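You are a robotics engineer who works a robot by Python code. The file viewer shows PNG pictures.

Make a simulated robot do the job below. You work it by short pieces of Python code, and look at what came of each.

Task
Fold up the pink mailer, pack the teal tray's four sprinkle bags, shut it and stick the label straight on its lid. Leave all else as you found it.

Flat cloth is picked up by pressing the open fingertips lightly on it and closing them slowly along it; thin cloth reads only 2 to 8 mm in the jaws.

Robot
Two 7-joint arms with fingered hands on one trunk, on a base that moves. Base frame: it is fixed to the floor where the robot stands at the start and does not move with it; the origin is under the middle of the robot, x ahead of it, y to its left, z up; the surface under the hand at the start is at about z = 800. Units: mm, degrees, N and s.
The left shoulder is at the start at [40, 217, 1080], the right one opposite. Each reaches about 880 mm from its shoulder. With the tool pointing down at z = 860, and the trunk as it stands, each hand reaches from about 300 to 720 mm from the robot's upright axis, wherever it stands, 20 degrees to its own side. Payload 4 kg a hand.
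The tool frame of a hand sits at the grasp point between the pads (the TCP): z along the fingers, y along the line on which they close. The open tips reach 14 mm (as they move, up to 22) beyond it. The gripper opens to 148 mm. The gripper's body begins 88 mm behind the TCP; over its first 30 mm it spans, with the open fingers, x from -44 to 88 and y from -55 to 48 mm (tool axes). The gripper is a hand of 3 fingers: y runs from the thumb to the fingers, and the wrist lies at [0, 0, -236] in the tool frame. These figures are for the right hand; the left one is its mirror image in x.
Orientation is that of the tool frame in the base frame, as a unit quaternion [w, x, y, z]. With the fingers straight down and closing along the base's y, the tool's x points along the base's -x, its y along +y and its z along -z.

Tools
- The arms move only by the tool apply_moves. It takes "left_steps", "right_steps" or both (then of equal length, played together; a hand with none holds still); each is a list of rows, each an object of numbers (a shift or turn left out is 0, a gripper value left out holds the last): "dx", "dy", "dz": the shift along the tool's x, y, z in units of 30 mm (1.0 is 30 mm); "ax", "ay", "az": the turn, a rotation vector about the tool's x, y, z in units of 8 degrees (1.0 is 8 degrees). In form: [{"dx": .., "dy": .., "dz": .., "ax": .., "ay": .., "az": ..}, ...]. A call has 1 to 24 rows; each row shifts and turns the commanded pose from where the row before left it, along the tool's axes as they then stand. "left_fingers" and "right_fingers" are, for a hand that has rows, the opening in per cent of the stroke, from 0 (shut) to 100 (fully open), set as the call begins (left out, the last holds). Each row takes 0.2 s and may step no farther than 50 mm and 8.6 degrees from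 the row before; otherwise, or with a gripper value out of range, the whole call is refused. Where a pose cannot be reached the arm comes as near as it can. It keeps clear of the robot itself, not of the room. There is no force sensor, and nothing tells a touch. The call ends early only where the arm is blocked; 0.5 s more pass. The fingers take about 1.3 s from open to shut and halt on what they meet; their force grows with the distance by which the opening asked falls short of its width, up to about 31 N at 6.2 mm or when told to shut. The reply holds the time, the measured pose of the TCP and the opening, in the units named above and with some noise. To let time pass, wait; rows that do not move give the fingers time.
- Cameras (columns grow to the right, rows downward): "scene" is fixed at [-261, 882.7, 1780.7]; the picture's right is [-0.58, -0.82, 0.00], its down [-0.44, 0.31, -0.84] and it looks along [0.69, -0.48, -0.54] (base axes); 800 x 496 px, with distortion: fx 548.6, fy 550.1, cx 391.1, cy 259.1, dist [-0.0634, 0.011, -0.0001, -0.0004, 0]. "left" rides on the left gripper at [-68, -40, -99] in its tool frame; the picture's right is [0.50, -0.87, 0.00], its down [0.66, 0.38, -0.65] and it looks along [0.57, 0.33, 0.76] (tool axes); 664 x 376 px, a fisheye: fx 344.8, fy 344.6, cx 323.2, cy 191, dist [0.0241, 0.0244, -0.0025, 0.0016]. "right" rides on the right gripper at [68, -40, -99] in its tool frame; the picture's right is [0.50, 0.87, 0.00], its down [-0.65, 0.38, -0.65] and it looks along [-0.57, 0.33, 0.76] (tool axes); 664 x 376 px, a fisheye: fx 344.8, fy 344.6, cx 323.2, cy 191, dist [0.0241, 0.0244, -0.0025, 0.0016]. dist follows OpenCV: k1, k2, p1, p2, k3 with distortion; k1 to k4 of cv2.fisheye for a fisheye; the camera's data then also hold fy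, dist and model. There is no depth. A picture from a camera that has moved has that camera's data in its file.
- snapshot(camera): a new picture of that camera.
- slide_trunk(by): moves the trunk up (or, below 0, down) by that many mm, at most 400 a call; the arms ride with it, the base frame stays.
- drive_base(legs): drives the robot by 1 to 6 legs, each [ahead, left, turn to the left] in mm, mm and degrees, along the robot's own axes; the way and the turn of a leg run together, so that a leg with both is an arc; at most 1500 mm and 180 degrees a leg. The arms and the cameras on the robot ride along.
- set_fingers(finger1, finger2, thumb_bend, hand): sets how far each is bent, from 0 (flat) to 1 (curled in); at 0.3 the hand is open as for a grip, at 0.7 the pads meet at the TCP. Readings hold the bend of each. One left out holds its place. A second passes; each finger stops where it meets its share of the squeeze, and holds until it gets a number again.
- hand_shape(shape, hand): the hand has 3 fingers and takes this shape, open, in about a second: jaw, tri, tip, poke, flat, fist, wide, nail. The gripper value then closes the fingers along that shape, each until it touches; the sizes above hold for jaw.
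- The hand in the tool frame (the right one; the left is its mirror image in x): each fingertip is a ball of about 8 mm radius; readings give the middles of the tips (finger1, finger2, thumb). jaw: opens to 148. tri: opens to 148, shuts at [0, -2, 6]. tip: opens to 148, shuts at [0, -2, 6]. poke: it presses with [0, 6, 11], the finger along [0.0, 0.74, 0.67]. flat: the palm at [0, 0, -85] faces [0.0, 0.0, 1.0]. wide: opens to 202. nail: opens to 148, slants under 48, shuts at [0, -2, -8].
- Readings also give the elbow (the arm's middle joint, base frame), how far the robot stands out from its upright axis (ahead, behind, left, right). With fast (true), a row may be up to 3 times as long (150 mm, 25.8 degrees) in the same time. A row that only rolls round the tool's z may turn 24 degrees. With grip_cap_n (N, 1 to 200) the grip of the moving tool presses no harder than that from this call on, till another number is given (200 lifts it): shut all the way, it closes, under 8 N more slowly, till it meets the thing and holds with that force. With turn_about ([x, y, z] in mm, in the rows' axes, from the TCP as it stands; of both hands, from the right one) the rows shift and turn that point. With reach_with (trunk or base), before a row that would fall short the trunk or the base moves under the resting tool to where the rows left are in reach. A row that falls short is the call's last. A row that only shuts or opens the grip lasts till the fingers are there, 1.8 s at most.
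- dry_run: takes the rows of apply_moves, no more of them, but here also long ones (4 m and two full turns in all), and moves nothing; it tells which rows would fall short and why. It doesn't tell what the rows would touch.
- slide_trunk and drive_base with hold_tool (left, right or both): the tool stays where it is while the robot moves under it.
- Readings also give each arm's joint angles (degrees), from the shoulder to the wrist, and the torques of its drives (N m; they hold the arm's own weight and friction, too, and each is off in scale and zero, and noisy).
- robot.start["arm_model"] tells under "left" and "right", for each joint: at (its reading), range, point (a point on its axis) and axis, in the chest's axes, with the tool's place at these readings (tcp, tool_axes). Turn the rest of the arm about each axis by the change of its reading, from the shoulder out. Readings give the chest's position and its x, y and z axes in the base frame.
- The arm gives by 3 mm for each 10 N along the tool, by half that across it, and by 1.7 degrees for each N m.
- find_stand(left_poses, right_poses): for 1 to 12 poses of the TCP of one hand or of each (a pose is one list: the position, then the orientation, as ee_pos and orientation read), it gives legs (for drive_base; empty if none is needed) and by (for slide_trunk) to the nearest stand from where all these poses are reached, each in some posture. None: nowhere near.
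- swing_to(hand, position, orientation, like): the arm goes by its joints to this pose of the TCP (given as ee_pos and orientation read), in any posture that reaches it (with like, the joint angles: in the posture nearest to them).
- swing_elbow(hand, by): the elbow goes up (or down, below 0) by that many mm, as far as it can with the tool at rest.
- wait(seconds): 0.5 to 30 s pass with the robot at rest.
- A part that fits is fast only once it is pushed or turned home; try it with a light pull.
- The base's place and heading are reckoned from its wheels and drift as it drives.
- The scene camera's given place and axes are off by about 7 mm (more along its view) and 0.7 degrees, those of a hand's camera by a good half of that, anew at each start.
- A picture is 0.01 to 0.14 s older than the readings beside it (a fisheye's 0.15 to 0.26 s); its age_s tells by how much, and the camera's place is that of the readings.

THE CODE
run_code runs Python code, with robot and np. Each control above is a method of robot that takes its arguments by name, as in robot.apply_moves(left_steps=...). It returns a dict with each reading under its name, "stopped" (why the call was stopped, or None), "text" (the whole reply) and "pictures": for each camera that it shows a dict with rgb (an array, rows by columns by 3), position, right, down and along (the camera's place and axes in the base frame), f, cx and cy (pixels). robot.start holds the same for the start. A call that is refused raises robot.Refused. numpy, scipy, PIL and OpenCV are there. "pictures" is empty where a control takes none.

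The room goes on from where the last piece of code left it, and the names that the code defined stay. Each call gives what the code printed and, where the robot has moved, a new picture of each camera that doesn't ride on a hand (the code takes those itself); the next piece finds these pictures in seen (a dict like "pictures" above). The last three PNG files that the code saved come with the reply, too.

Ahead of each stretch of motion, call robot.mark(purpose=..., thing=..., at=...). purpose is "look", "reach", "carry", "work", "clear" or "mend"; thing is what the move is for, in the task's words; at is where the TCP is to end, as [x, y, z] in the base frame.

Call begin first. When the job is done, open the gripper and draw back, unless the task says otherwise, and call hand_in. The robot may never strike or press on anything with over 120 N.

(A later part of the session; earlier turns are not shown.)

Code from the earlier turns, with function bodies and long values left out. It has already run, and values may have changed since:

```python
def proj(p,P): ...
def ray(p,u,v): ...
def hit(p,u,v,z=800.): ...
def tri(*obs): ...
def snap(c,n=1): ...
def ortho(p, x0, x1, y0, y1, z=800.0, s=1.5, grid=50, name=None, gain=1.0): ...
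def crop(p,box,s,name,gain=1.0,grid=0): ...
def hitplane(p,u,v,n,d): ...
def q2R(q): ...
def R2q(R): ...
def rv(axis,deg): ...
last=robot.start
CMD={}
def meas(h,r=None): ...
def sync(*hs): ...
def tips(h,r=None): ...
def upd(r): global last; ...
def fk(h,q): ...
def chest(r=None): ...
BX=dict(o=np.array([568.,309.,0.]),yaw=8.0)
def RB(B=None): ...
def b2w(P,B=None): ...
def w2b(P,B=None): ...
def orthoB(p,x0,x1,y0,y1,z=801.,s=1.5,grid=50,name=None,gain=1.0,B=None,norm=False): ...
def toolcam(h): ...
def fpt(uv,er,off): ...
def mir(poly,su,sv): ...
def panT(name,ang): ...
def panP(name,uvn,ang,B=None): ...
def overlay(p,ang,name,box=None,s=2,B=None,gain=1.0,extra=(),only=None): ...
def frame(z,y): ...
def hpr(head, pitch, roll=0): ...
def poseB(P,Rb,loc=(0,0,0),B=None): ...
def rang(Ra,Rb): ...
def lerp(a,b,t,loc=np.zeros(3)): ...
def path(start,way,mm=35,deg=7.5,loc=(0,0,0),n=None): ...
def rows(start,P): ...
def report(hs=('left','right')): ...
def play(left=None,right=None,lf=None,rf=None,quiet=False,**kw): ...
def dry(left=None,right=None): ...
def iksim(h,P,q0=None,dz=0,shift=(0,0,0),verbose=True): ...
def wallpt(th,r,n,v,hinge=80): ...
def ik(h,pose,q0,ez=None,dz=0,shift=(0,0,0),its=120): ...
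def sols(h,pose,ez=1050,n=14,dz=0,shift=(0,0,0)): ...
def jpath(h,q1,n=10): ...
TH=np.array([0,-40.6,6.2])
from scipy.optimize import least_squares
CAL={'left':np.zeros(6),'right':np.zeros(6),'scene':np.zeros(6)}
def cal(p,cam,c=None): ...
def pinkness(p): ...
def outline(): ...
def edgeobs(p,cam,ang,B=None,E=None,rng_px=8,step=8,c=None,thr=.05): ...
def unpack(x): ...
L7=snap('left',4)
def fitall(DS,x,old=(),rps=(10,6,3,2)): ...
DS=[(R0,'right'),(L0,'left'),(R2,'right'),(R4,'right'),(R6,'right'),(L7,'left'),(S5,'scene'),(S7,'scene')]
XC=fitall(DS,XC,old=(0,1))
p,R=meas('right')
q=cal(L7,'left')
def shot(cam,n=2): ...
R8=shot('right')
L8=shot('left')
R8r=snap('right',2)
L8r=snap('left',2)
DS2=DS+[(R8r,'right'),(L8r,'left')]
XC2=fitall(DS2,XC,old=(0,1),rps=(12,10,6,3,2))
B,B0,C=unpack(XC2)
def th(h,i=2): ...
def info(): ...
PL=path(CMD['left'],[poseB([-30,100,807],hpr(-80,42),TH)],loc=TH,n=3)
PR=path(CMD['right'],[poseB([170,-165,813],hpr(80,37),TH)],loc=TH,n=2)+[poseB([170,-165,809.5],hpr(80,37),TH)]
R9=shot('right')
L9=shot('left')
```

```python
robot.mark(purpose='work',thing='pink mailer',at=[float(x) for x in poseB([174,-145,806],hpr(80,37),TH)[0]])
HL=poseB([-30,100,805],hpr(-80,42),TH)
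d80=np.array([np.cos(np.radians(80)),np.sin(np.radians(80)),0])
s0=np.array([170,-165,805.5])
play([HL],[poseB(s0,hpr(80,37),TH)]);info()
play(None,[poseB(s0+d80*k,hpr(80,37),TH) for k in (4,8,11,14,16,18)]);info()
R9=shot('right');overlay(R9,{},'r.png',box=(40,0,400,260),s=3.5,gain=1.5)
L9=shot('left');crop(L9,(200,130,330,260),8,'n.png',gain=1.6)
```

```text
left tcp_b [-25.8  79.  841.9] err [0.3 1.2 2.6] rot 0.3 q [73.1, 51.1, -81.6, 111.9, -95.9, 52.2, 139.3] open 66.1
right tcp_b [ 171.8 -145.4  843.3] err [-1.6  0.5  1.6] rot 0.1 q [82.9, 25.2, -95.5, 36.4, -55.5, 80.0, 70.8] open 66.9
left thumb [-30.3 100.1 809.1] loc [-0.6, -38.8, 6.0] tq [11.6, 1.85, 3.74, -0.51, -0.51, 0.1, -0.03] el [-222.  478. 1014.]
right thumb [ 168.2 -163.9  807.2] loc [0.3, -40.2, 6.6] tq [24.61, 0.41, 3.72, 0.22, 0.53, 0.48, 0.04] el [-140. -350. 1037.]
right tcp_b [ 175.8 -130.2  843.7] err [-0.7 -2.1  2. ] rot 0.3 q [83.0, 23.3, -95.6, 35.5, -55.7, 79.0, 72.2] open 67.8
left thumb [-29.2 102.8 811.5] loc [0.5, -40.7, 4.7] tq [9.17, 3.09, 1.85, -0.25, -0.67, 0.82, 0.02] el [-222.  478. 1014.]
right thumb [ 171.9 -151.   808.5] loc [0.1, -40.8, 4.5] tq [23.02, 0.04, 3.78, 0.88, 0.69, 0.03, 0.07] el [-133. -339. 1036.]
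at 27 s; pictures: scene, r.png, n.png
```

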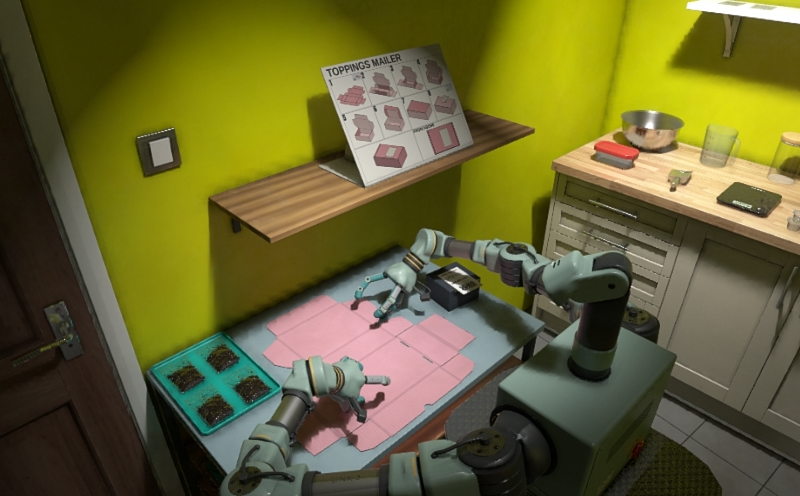

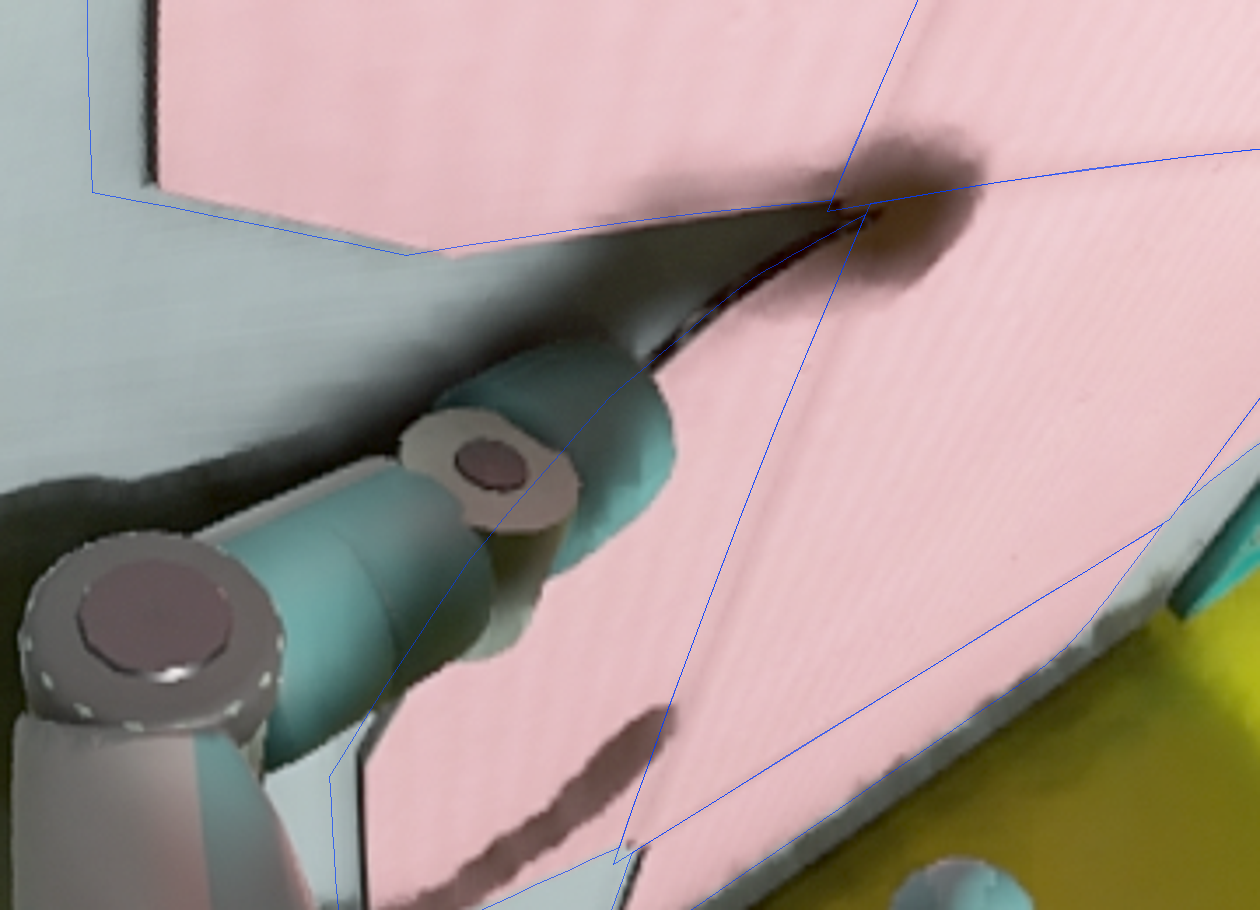

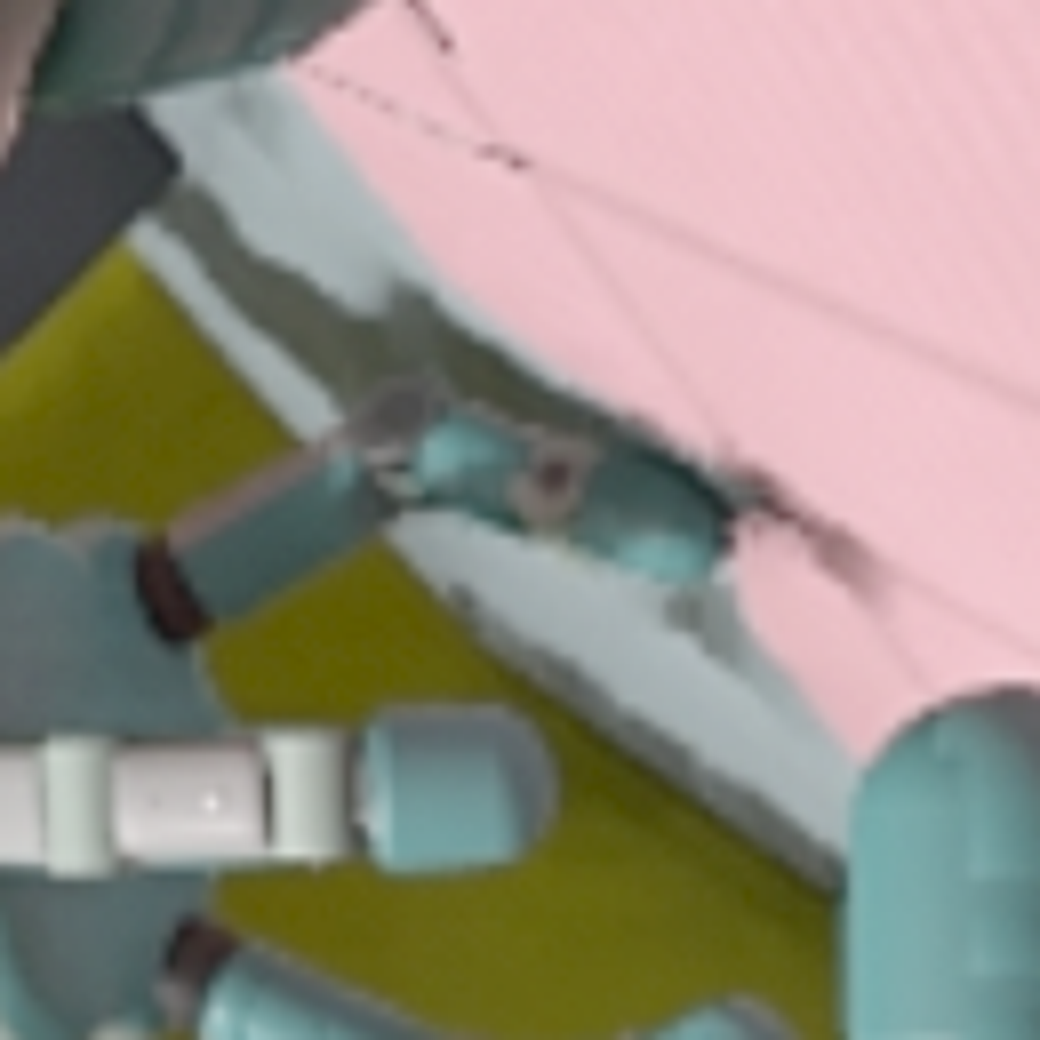

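```python
s1=s0+d80*18
play(None,[poseB(s1+d80*a+[0,0,b],hpr(80,37),TH) for a,b in ((0,3),(0,5),(0.5,8),(1,11),(2,14))]);info()
R10=shot('right');overlay(R10,{},'r.png',box=(40,0,400,260),s=3.5,gain=1.5)
L10=shot('left');crop(L10,(200,130,330,260),8,'n.png',gain=1.6)
```

```text
right tcp_b [ 176.1 -126.7  855. ] err [-0.8 -0.6 -0.7] rot 0.2 q [84.0, 23.7, -95.5, 37.0, -55.7, 78.8, 73.5] open 67.9
left thumb [-29.1 103.2 811.3] loc [0.5, -40.7, 4.7] tq [9.29, 2.55, 2.01, -0.51, -0.55, 0.8, -0.01] el [-222.  478. 1014.]
right thumb [ 172.5 -146.5  819.2] loc [0.1, -40.7, 5.4] tq [25.73, 0.45, 4.2, 0.77, 0.79, 0.39, 0.03] el [-135. -342. 1043.]
at 30 s; pictures: scene, r.png, n.png
```

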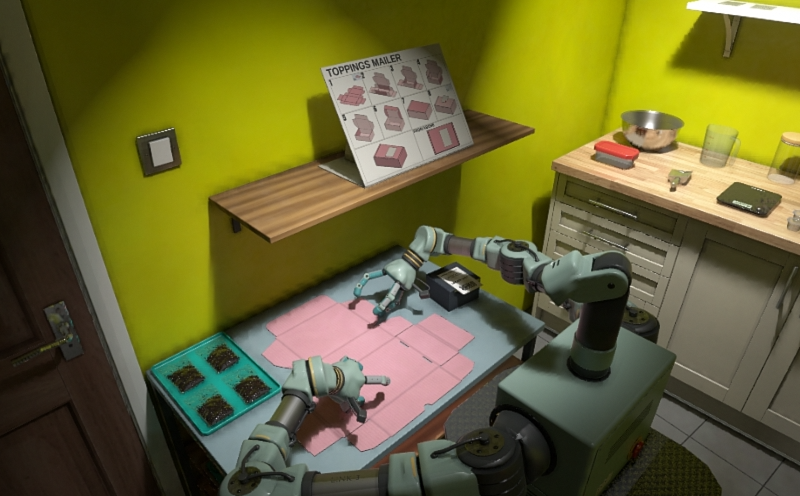

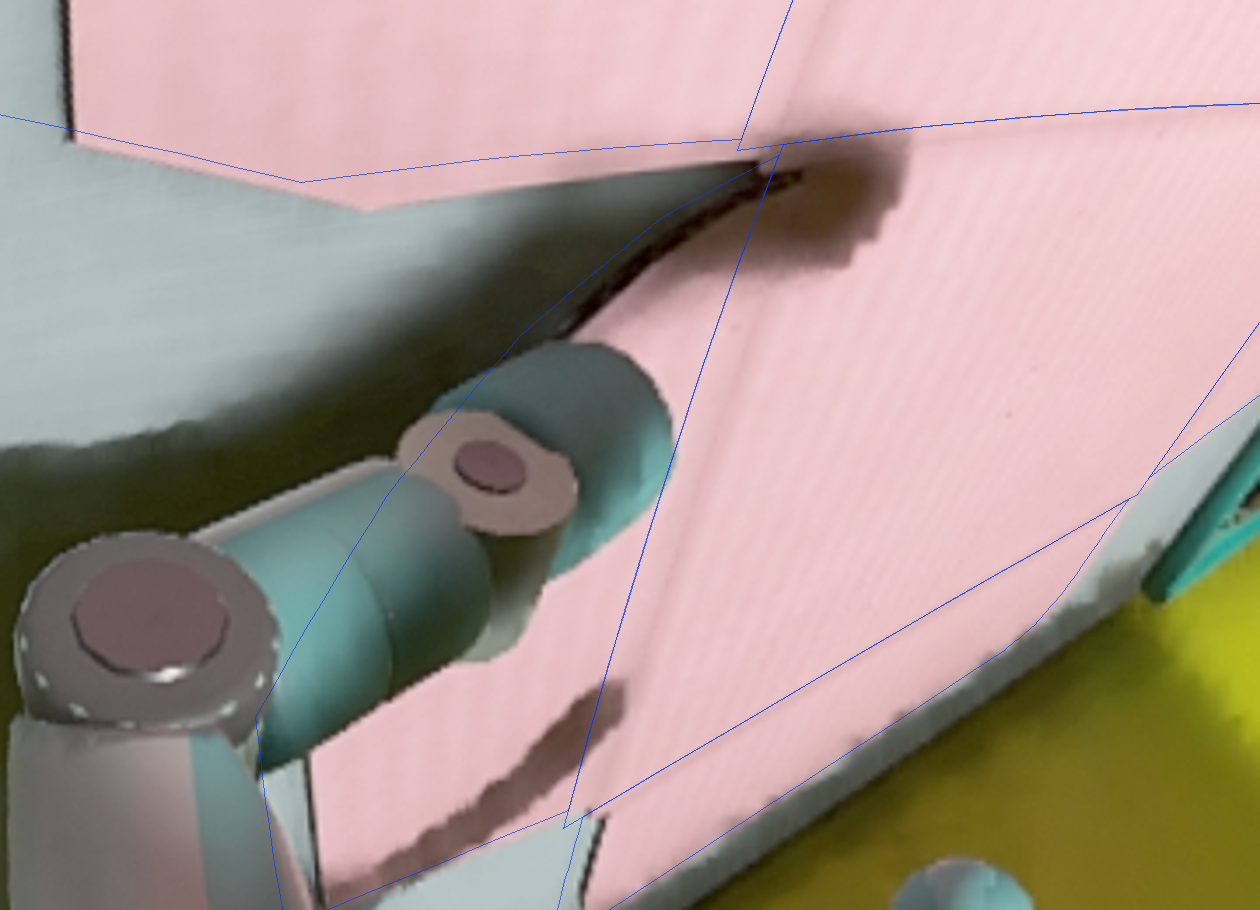

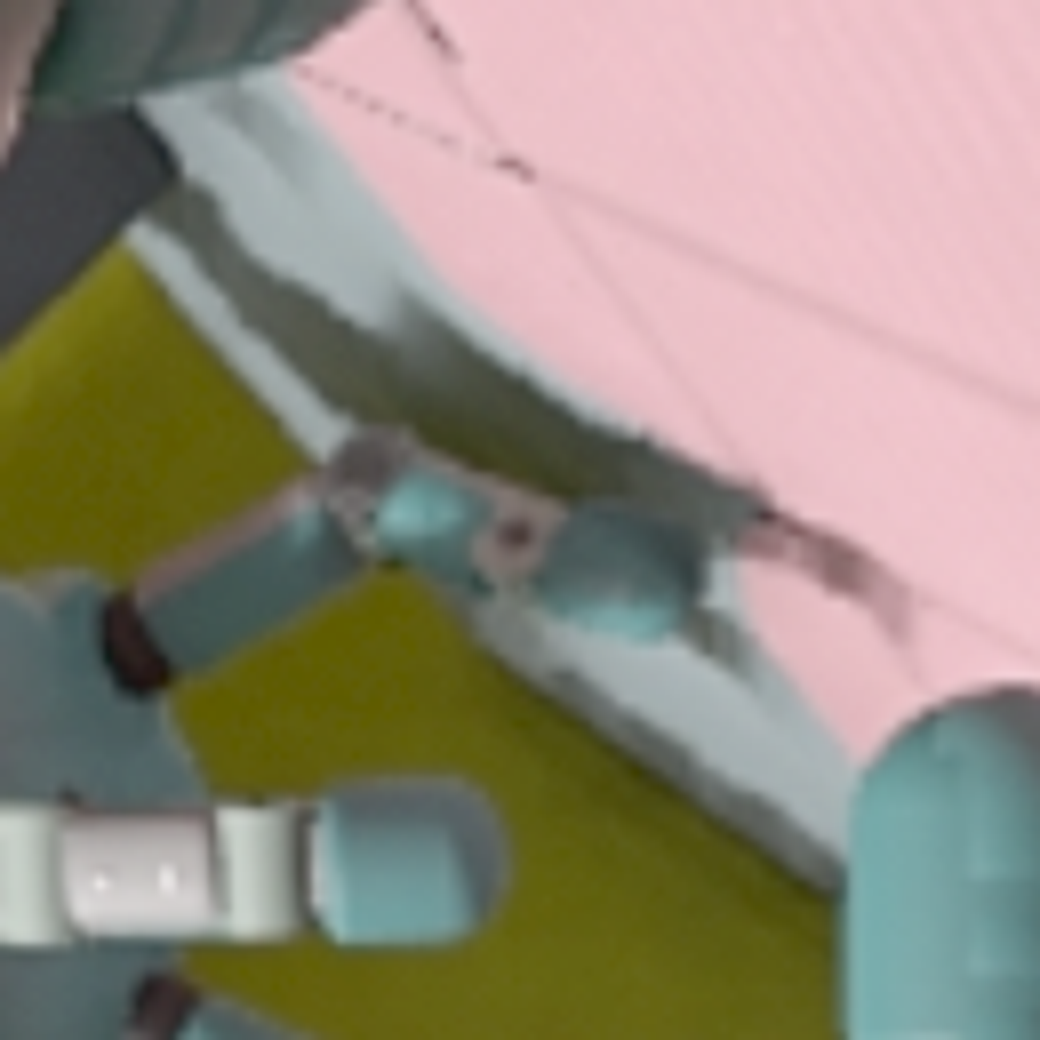

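```python
robot.mark(purpose='mend',thing='pink mailer',at=[float(x) for x in b2w([150,-125,860])])
PL=path(CMD['left'],[poseB([-72,100,805],hpr(-80,42),TH)],loc=TH,n=7)
PR=path(CMD['right'],[poseB([150,-125,855],hpr(50,80))],n=7)
print(rang(CMD['right'][1],PR[-1][1]))
play(PL,PR);info()
upd(robot.hand_shape(shape='nail',hand='right'))
play(None,[poseB([150,-125,z],hpr(50,80)) for z in (850,845,840,835,832,830)],rf=27);info();print(last['right_fingertips'])
R11=shot('right');overlay(R11,{},'r.png',gain=1.5)
L11=shot('left');overlay(L11,{},'l.png',gain=1.5)
```

```text
52.02082684647842
left tcp_b [-64.7  78.2 845.8] err [3.4 0.4 6.5] rot 0.7 q [72.0, 54.6, -81.7, 121.1, -102.3, 50.2, 147.7] open 68.2
right tcp_b [ 149.4 -123.2  854.4] err [-0.6  1.8 -0.6] rot 0.2 q [104.5, 12.8, -125.3, 55.2, -76.8, 75.3, 139.9] open 67.9
left thumb [-68.  101.7 812.4] loc [0.5, -40.7, 4.7] tq [8.89, 2.34, 1.87, 1.51, 0.51, 1.38, 0.14] el [-238.  494. 1011.]
right thumb [ 124.1 -153.1  841.9] loc [0.1, -40.7, 5.4] tq [25.46, 0.05, 4.01, -1.7, 0.14, 0.15, 0.04] el [-123. -278. 1154.]
right tcp_b [ 150.5 -125.1  829.3] err [ 0.5 -0.1 -0.7] rot 0.1 q [102.0, 13.0, -125.3, 55.3, -77.3, 72.7, 141.0] open 49.9
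left thumb [-69.1 102.2 812. ] loc [-0.2, -41.3, 4.3] tq [7.83, 1.82, 1.86, 1.4, 0.58, 1.34, 0.18] el [-238.  494. 1011.]
right thumb [ 129.9 -150.3  830.5] loc [-0.3, -31.9, -6.8] tq [25.26, 0.63, 4.38, -1.52, 0.23, 0.03, 0.05] el [-120. -283. 1139.]
[[25.3, 14.3, -8.3], [-24.9, 13.7, -8.2], [-0.3, -31.9, -6.8]]
at 34 s; pictures: scene, r.png, l.png
```

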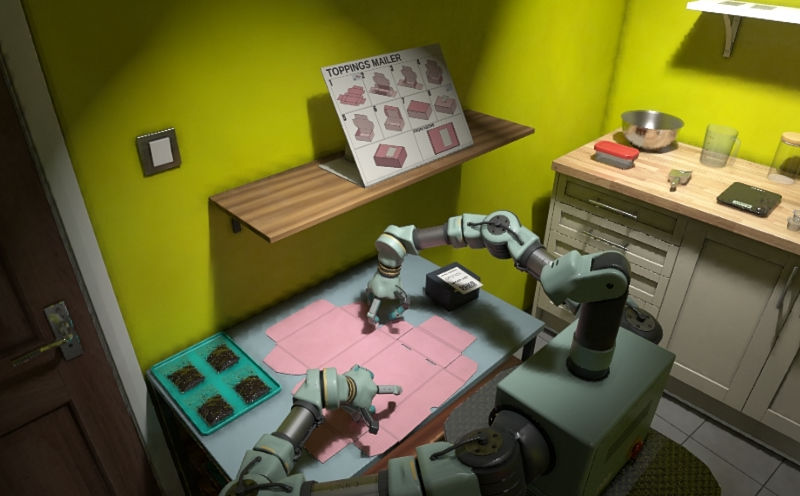

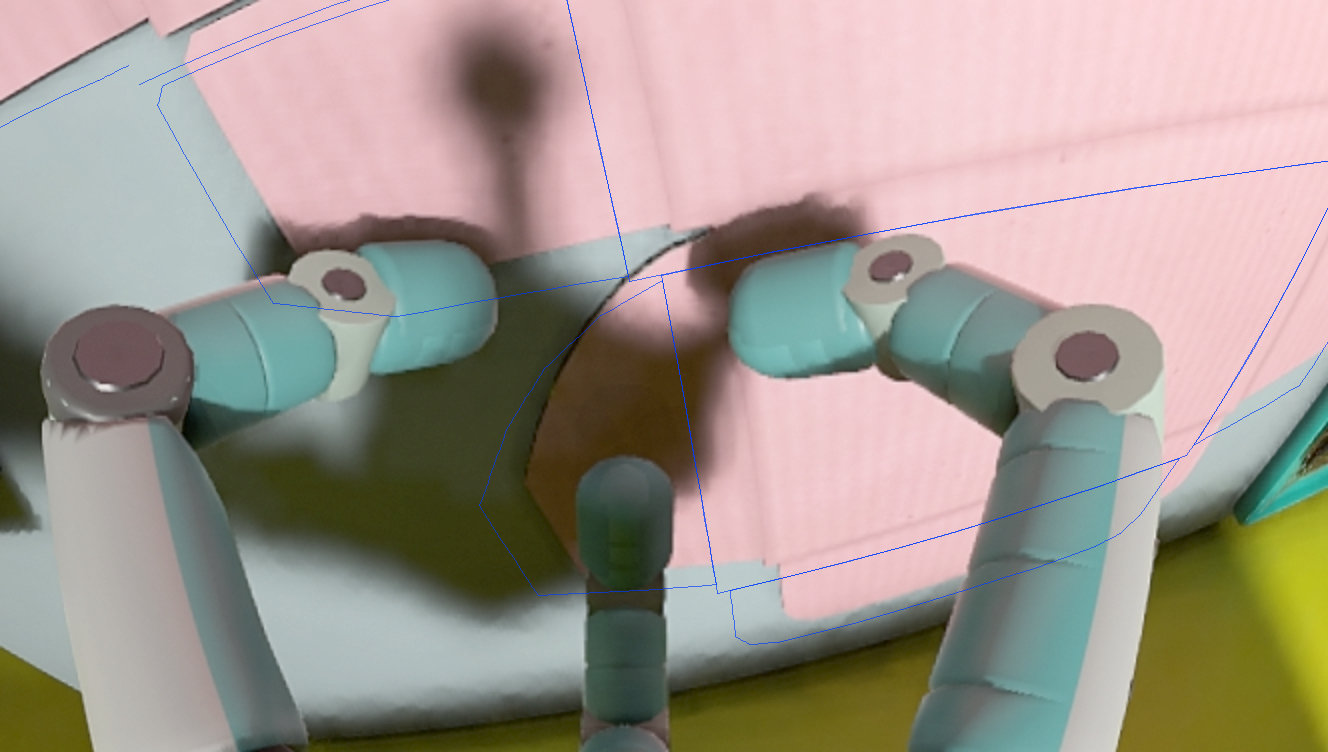

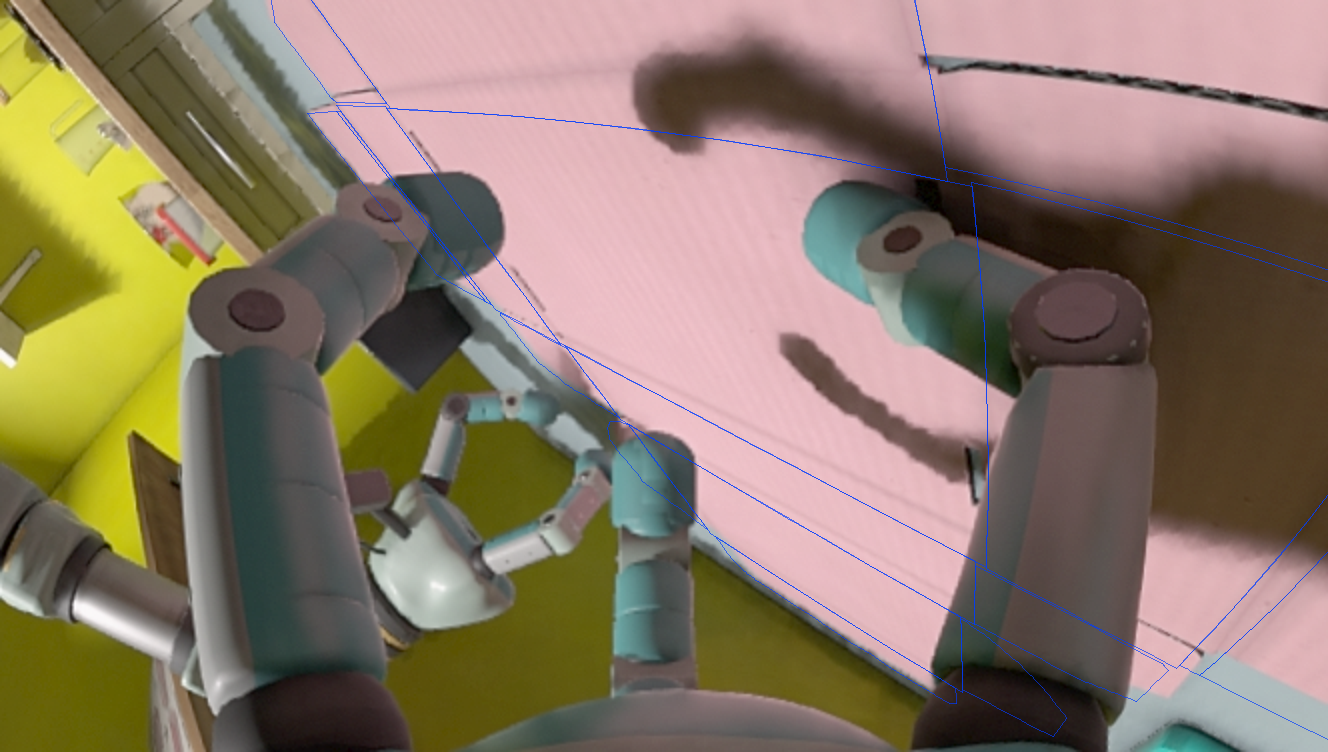

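```python
def fitpose(pics,ang,free=(),rps=(12,8,4,2),B=None,E=None,pose=True,zfree=False):
    B=dict(B or BX);ang=dict(ang);o0=B['o'].copy();y0=B['yaw'];z0=B['z'];a0=[ang.get(k,0) for k in free]
    def un(x):
        Bn=dict(o=o0+np.array([x[0],x[1],0]),yaw=y0+x[2],z=z0+x[3]);an=dict(ang)
        for k,a,d in zip(free,a0,x[4:]):an[k]=a+d
        return Bn,an
    x=np.zeros(4+len(free));sg=np.r_[[30,30,8] if pose else [.01,.01,.01],3 if zfree else .01,[30]*len(free)]
    for rp in rps:
        Bn,an=un(x);OB=[edgeobs(p,'scene',an,Bn,E=E,rng_px=rp,c=np.zeros(6),step=5) for p in pics]
        G=[]
        for p,o in zip(pics,OB):
            for n in set(a[0] for a in o):
                oo=[a for a in o if a[0]==n];G.append((p,n,np.array([a[1] for a in oo])*.996,np.array([a[2] for a in oo]),np.array([a[3] for a in oo])))
        def raw(x):
            Bn,an=un(x);return np.concatenate([((proj(p,b2w(panP(n,X,an,Bn),Bn))-uv)*ni).sum(1) for p,n,X,uv,ni in G])
        def res(x):
            r=raw(x);return np.r_[np.sign(r)*np.sqrt(2*np.log1p(r**2))*.5,x/sg]
        x=least_squares(res,x).x
    Bn,an=un(x);r=raw(x);print('fit',[len(o) for o in OB],'med %.2f'%np.median(np.abs(r)),Bn,{k:round(float(v),1) for k,v in an.items()})
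    return Bn,an
CAL.update(unpack(XC2)[2]);BT=dict(unpack(XC2)[0])  # BT: the table-fixed frame of the blank's first place
R11=shot('right');L11=shot('left');S11=shot('scene',6)
Bg=dict(BX);Bg['o']=b2w([-14,8,0])
Bn,_=fitpose([R11,L11,S11],{},B=Bg);print(w2b(Bn['o'],BT))
overlay(R11,{},'r.png',B=Bn);overlay(S11,{},'s.png',box=(240,280,500,470),s=5,B=Bn)
crop(L11,(170,170,330,320),7,'n.png',gain=1.6)
```

```text
fit [65, 67, 234] med 0.30 {'o': array([549.1, 312.8,   0. ]), 'yaw': np.float64(11.72941803446046), 'z': np.float64(800.813141131848)} {}
[-14.9   2.5   0. ]
at 34 s; pictures: r.png, s.png, n.png
```

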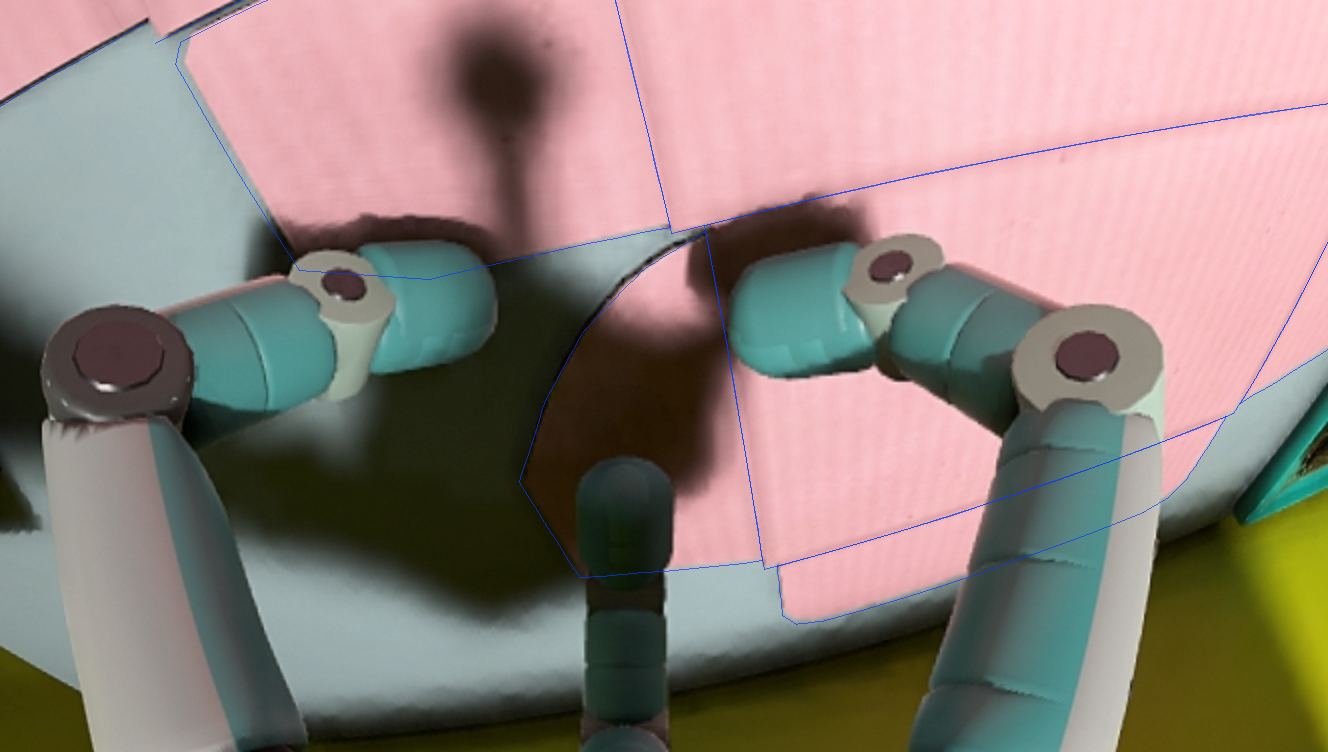

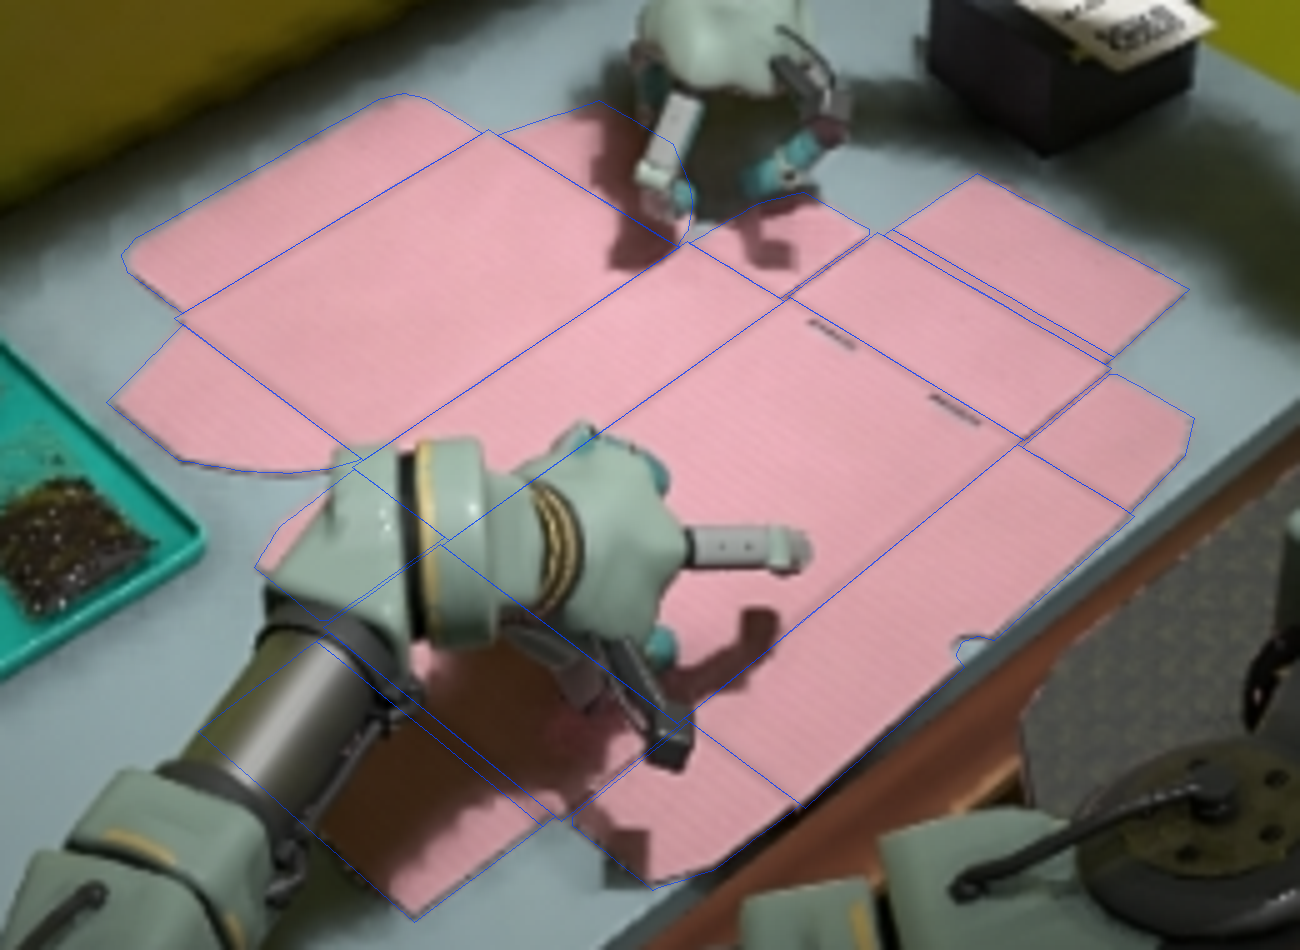

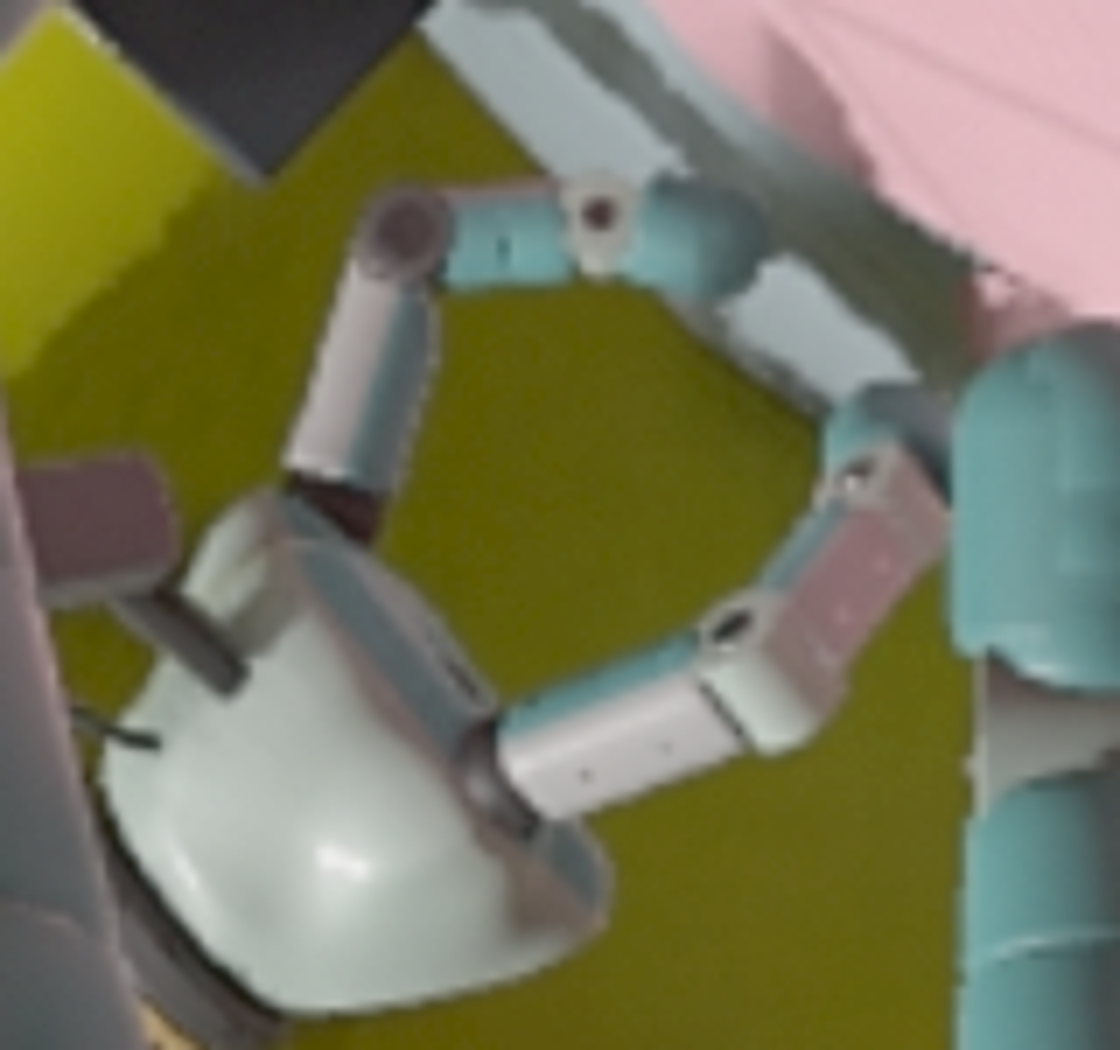

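```python
BX.update(Bn)
TN=np.array([0,-31.9,-6.8]);Rn=hpr(50,82)
d50=np.array([np.cos(np.radians(50)),np.sin(np.radians(50)),0])
s0=np.array([171,-164,807.])
robot.mark(purpose='work',thing='pink mailer',at=[float(x) for x in poseB(s0+d50*18,Rn,TN)[0]])
play(None,path(CMD['right'],[poseB(s0+[0,0,10],Rn,TN)],loc=TN,n=3)+[poseB(s0+[0,0,z],Rn,TN) for z in (5,2,0)]);info()
R12=shot('right');overlay(R12,{},'r.png',box=(100,40,460,300),s=3.5,gain=1.7)
```

```text
right tcp_b [ 194.9 -138.   804.6] err [ 3.   1.1 -0.1] rot 0.4 q [91.2, -0.1, -126.2, 18.8, -75.6, 88.0, 114.2] open 38.9
left thumb [-48.1 103.  811.9] loc [-0.2, -41.3, 4.3] tq [8.25, 2.21, 2.09, 1.23, 0.52, 1.25, 0.15] el [-196.  502. 1011.]
right thumb [ 176.  -160.4  808.8] loc [0.2, -28.5, -8.1] tq [26.76, 0.18, 2.15, -1.42, 0.25, 0.01, 0.14] el [-108. -195. 1072.]
at 36 s; pictures: scene, r.png
```

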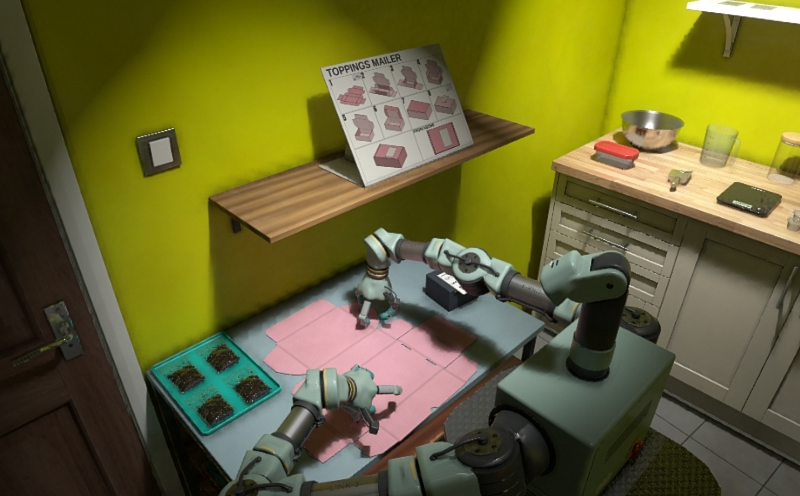

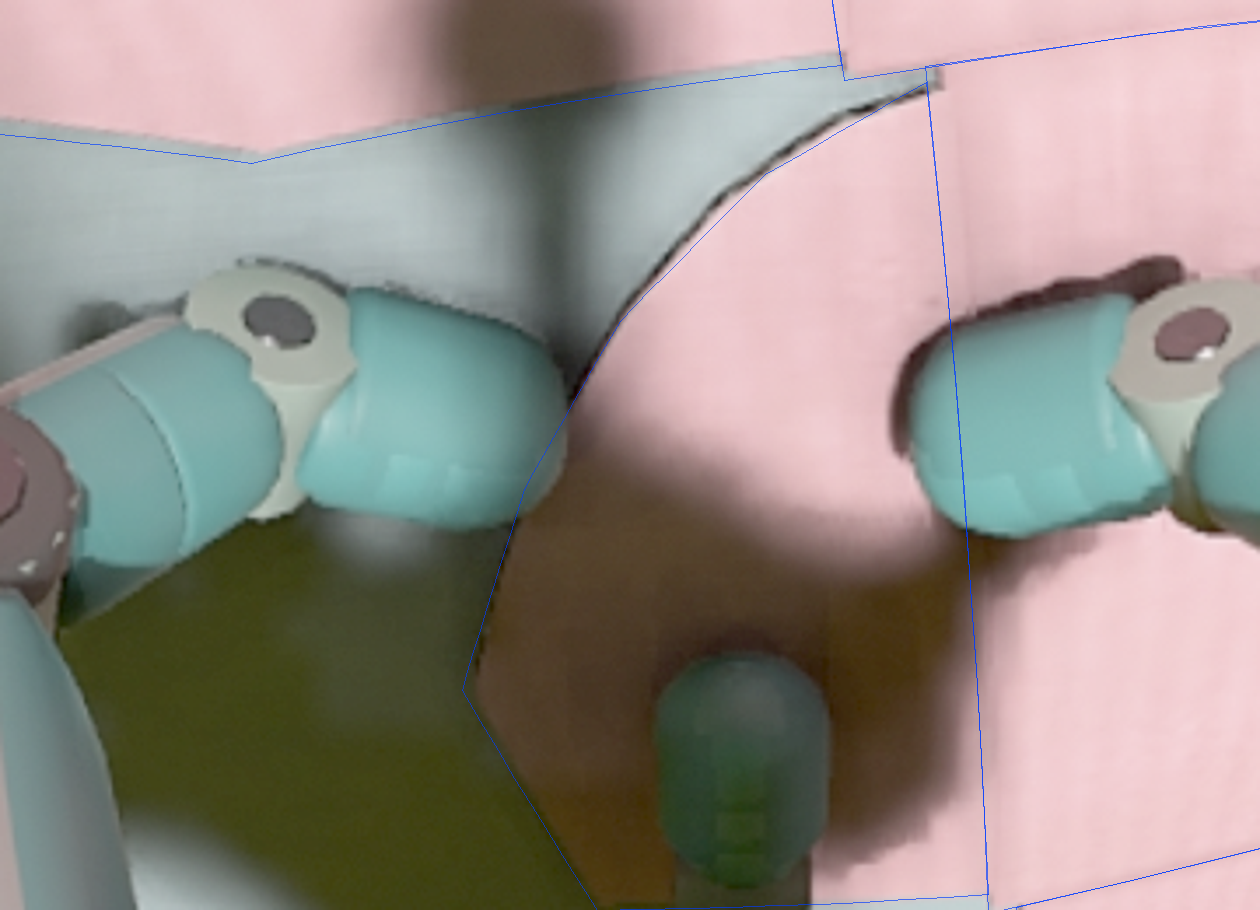

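```python
play(None,[poseB(s0+[0,0,-3],Rn,TN)]);info()
play(None,[poseB(s0+[0,0,-3]+d50*k,Rn,TN) for k in (2,4,6,8,10)]);info()
R13=shot('right');overlay(R13,{},'r.png',box=(100,40,460,300),s=3.5,gain=1.7)
```

```text
right tcp_b [ 195.3 -138.   802. ] err [3.4 1.1 0.3] rot 0.4 q [91.0, -0.3, -126.2, 18.5, -75.6, 88.1, 114.2] open 38.9
left thumb [-48.2 103.  812.4] loc [-0.2, -41.3, 4.3] tq [7.79, 1.8, 1.76, 1.08, 0.52, 1.33, 0.15] el [-196.  502. 1011.]
right thumb [ 177.1 -159.3  807.8] loc [0.4, -27.0, -9.5] tq [24.84, 0.24, 2.54, -1.27, 0.39, 0.08, 0.06] el [-103. -194. 1069.]
right tcp_b [ 197.  -131.7  803.3] err [-1.3 -0.3  1.6] rot 0.1 q [89.3, -3.7, -126.6, 10.2, -75.9, 92.0, 109.5] open 40.3
left thumb [-48.7 102.7 809.2] loc [-0.1, -41.2, 6.0] tq [8.75, 1.63, 2.47, 1.05, 0.33, 1.12, 0.14] el [-194.  503. 1010.]
right thumb [ 178.3 -153.3  807.4] loc [0.5, -27.7, -8.0] tq [23.45, -0.65, 1.83, -1.34, 0.74, 0.2, 0.06] el [-107. -172. 1058.]
at 38 s; pictures: scene, r.png
```

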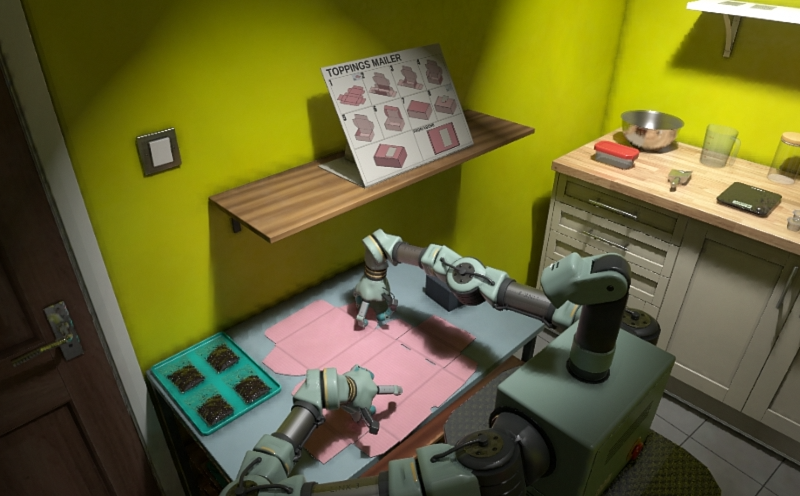

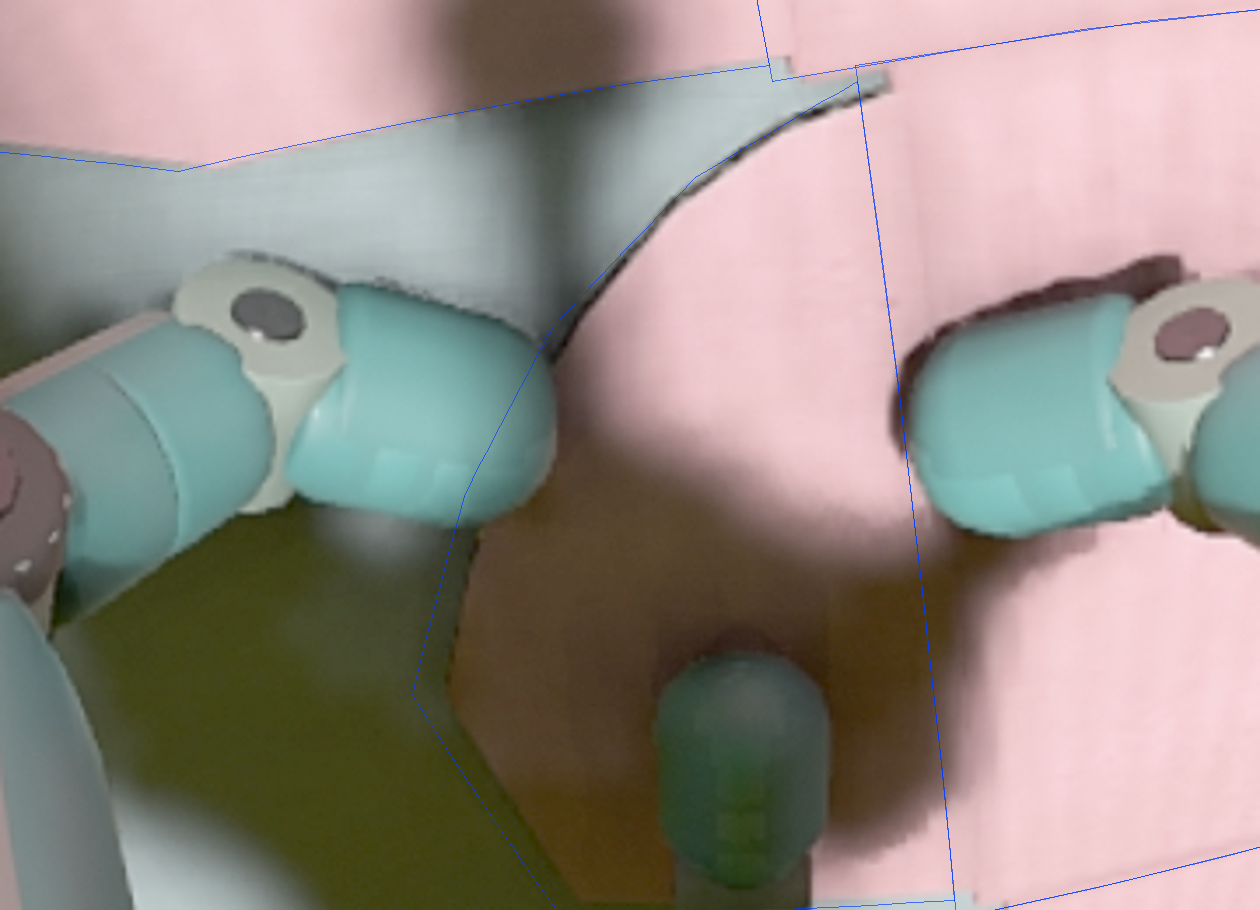

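```python
TN2=np.array([0,-27.7,-8.0]);t0=w2b(CMD['right'][0]+CMD['right'][1]@TN2);print(t0)
P=[poseB(t0+d50*a+[0,0,b],hpr(50,p),TN2) for a,b,p in ((.5,0,78),(1,0,73),(1.5,0,68),(2,1,63),(2.5,3,60),(3,6,60),(3.5,9,60))]
play(None,P);info()
R14=shot('right');overlay(R14,{},'r.png',box=(100,40,460,300),s=3.5,gain=1.7)
L14=shot('left');crop(L14,(200,150,340,290),7,'n.png',gain=1.6)
```

```text
[ 180.  -153.3  805.8]
right tcp_b [ 198.6 -129.5  823.5] err [-1.6 -0.3  1.8] rot 0.3 q [94.9, 21.9, -113.5, 58.6, -74.7, 53.7, 138.2] open 39.7
left thumb [-50.  102.8 808.7] loc [-1.1, -41.7, 6.1] tq [9.0, 2.17, 2.44, 0.68, 0.2, 0.9, 0.1] el [-196.  502. 1011.]
right thumb [ 180.2 -150.5  816.4] loc [0.5, -27.7, -8.0] tq [26.23, 0.29, 5.18, -0.52, 0.35, -0.21, 0.09] el [-133. -328. 1097.]
at 41 s; pictures: scene, r.png, n.png
```

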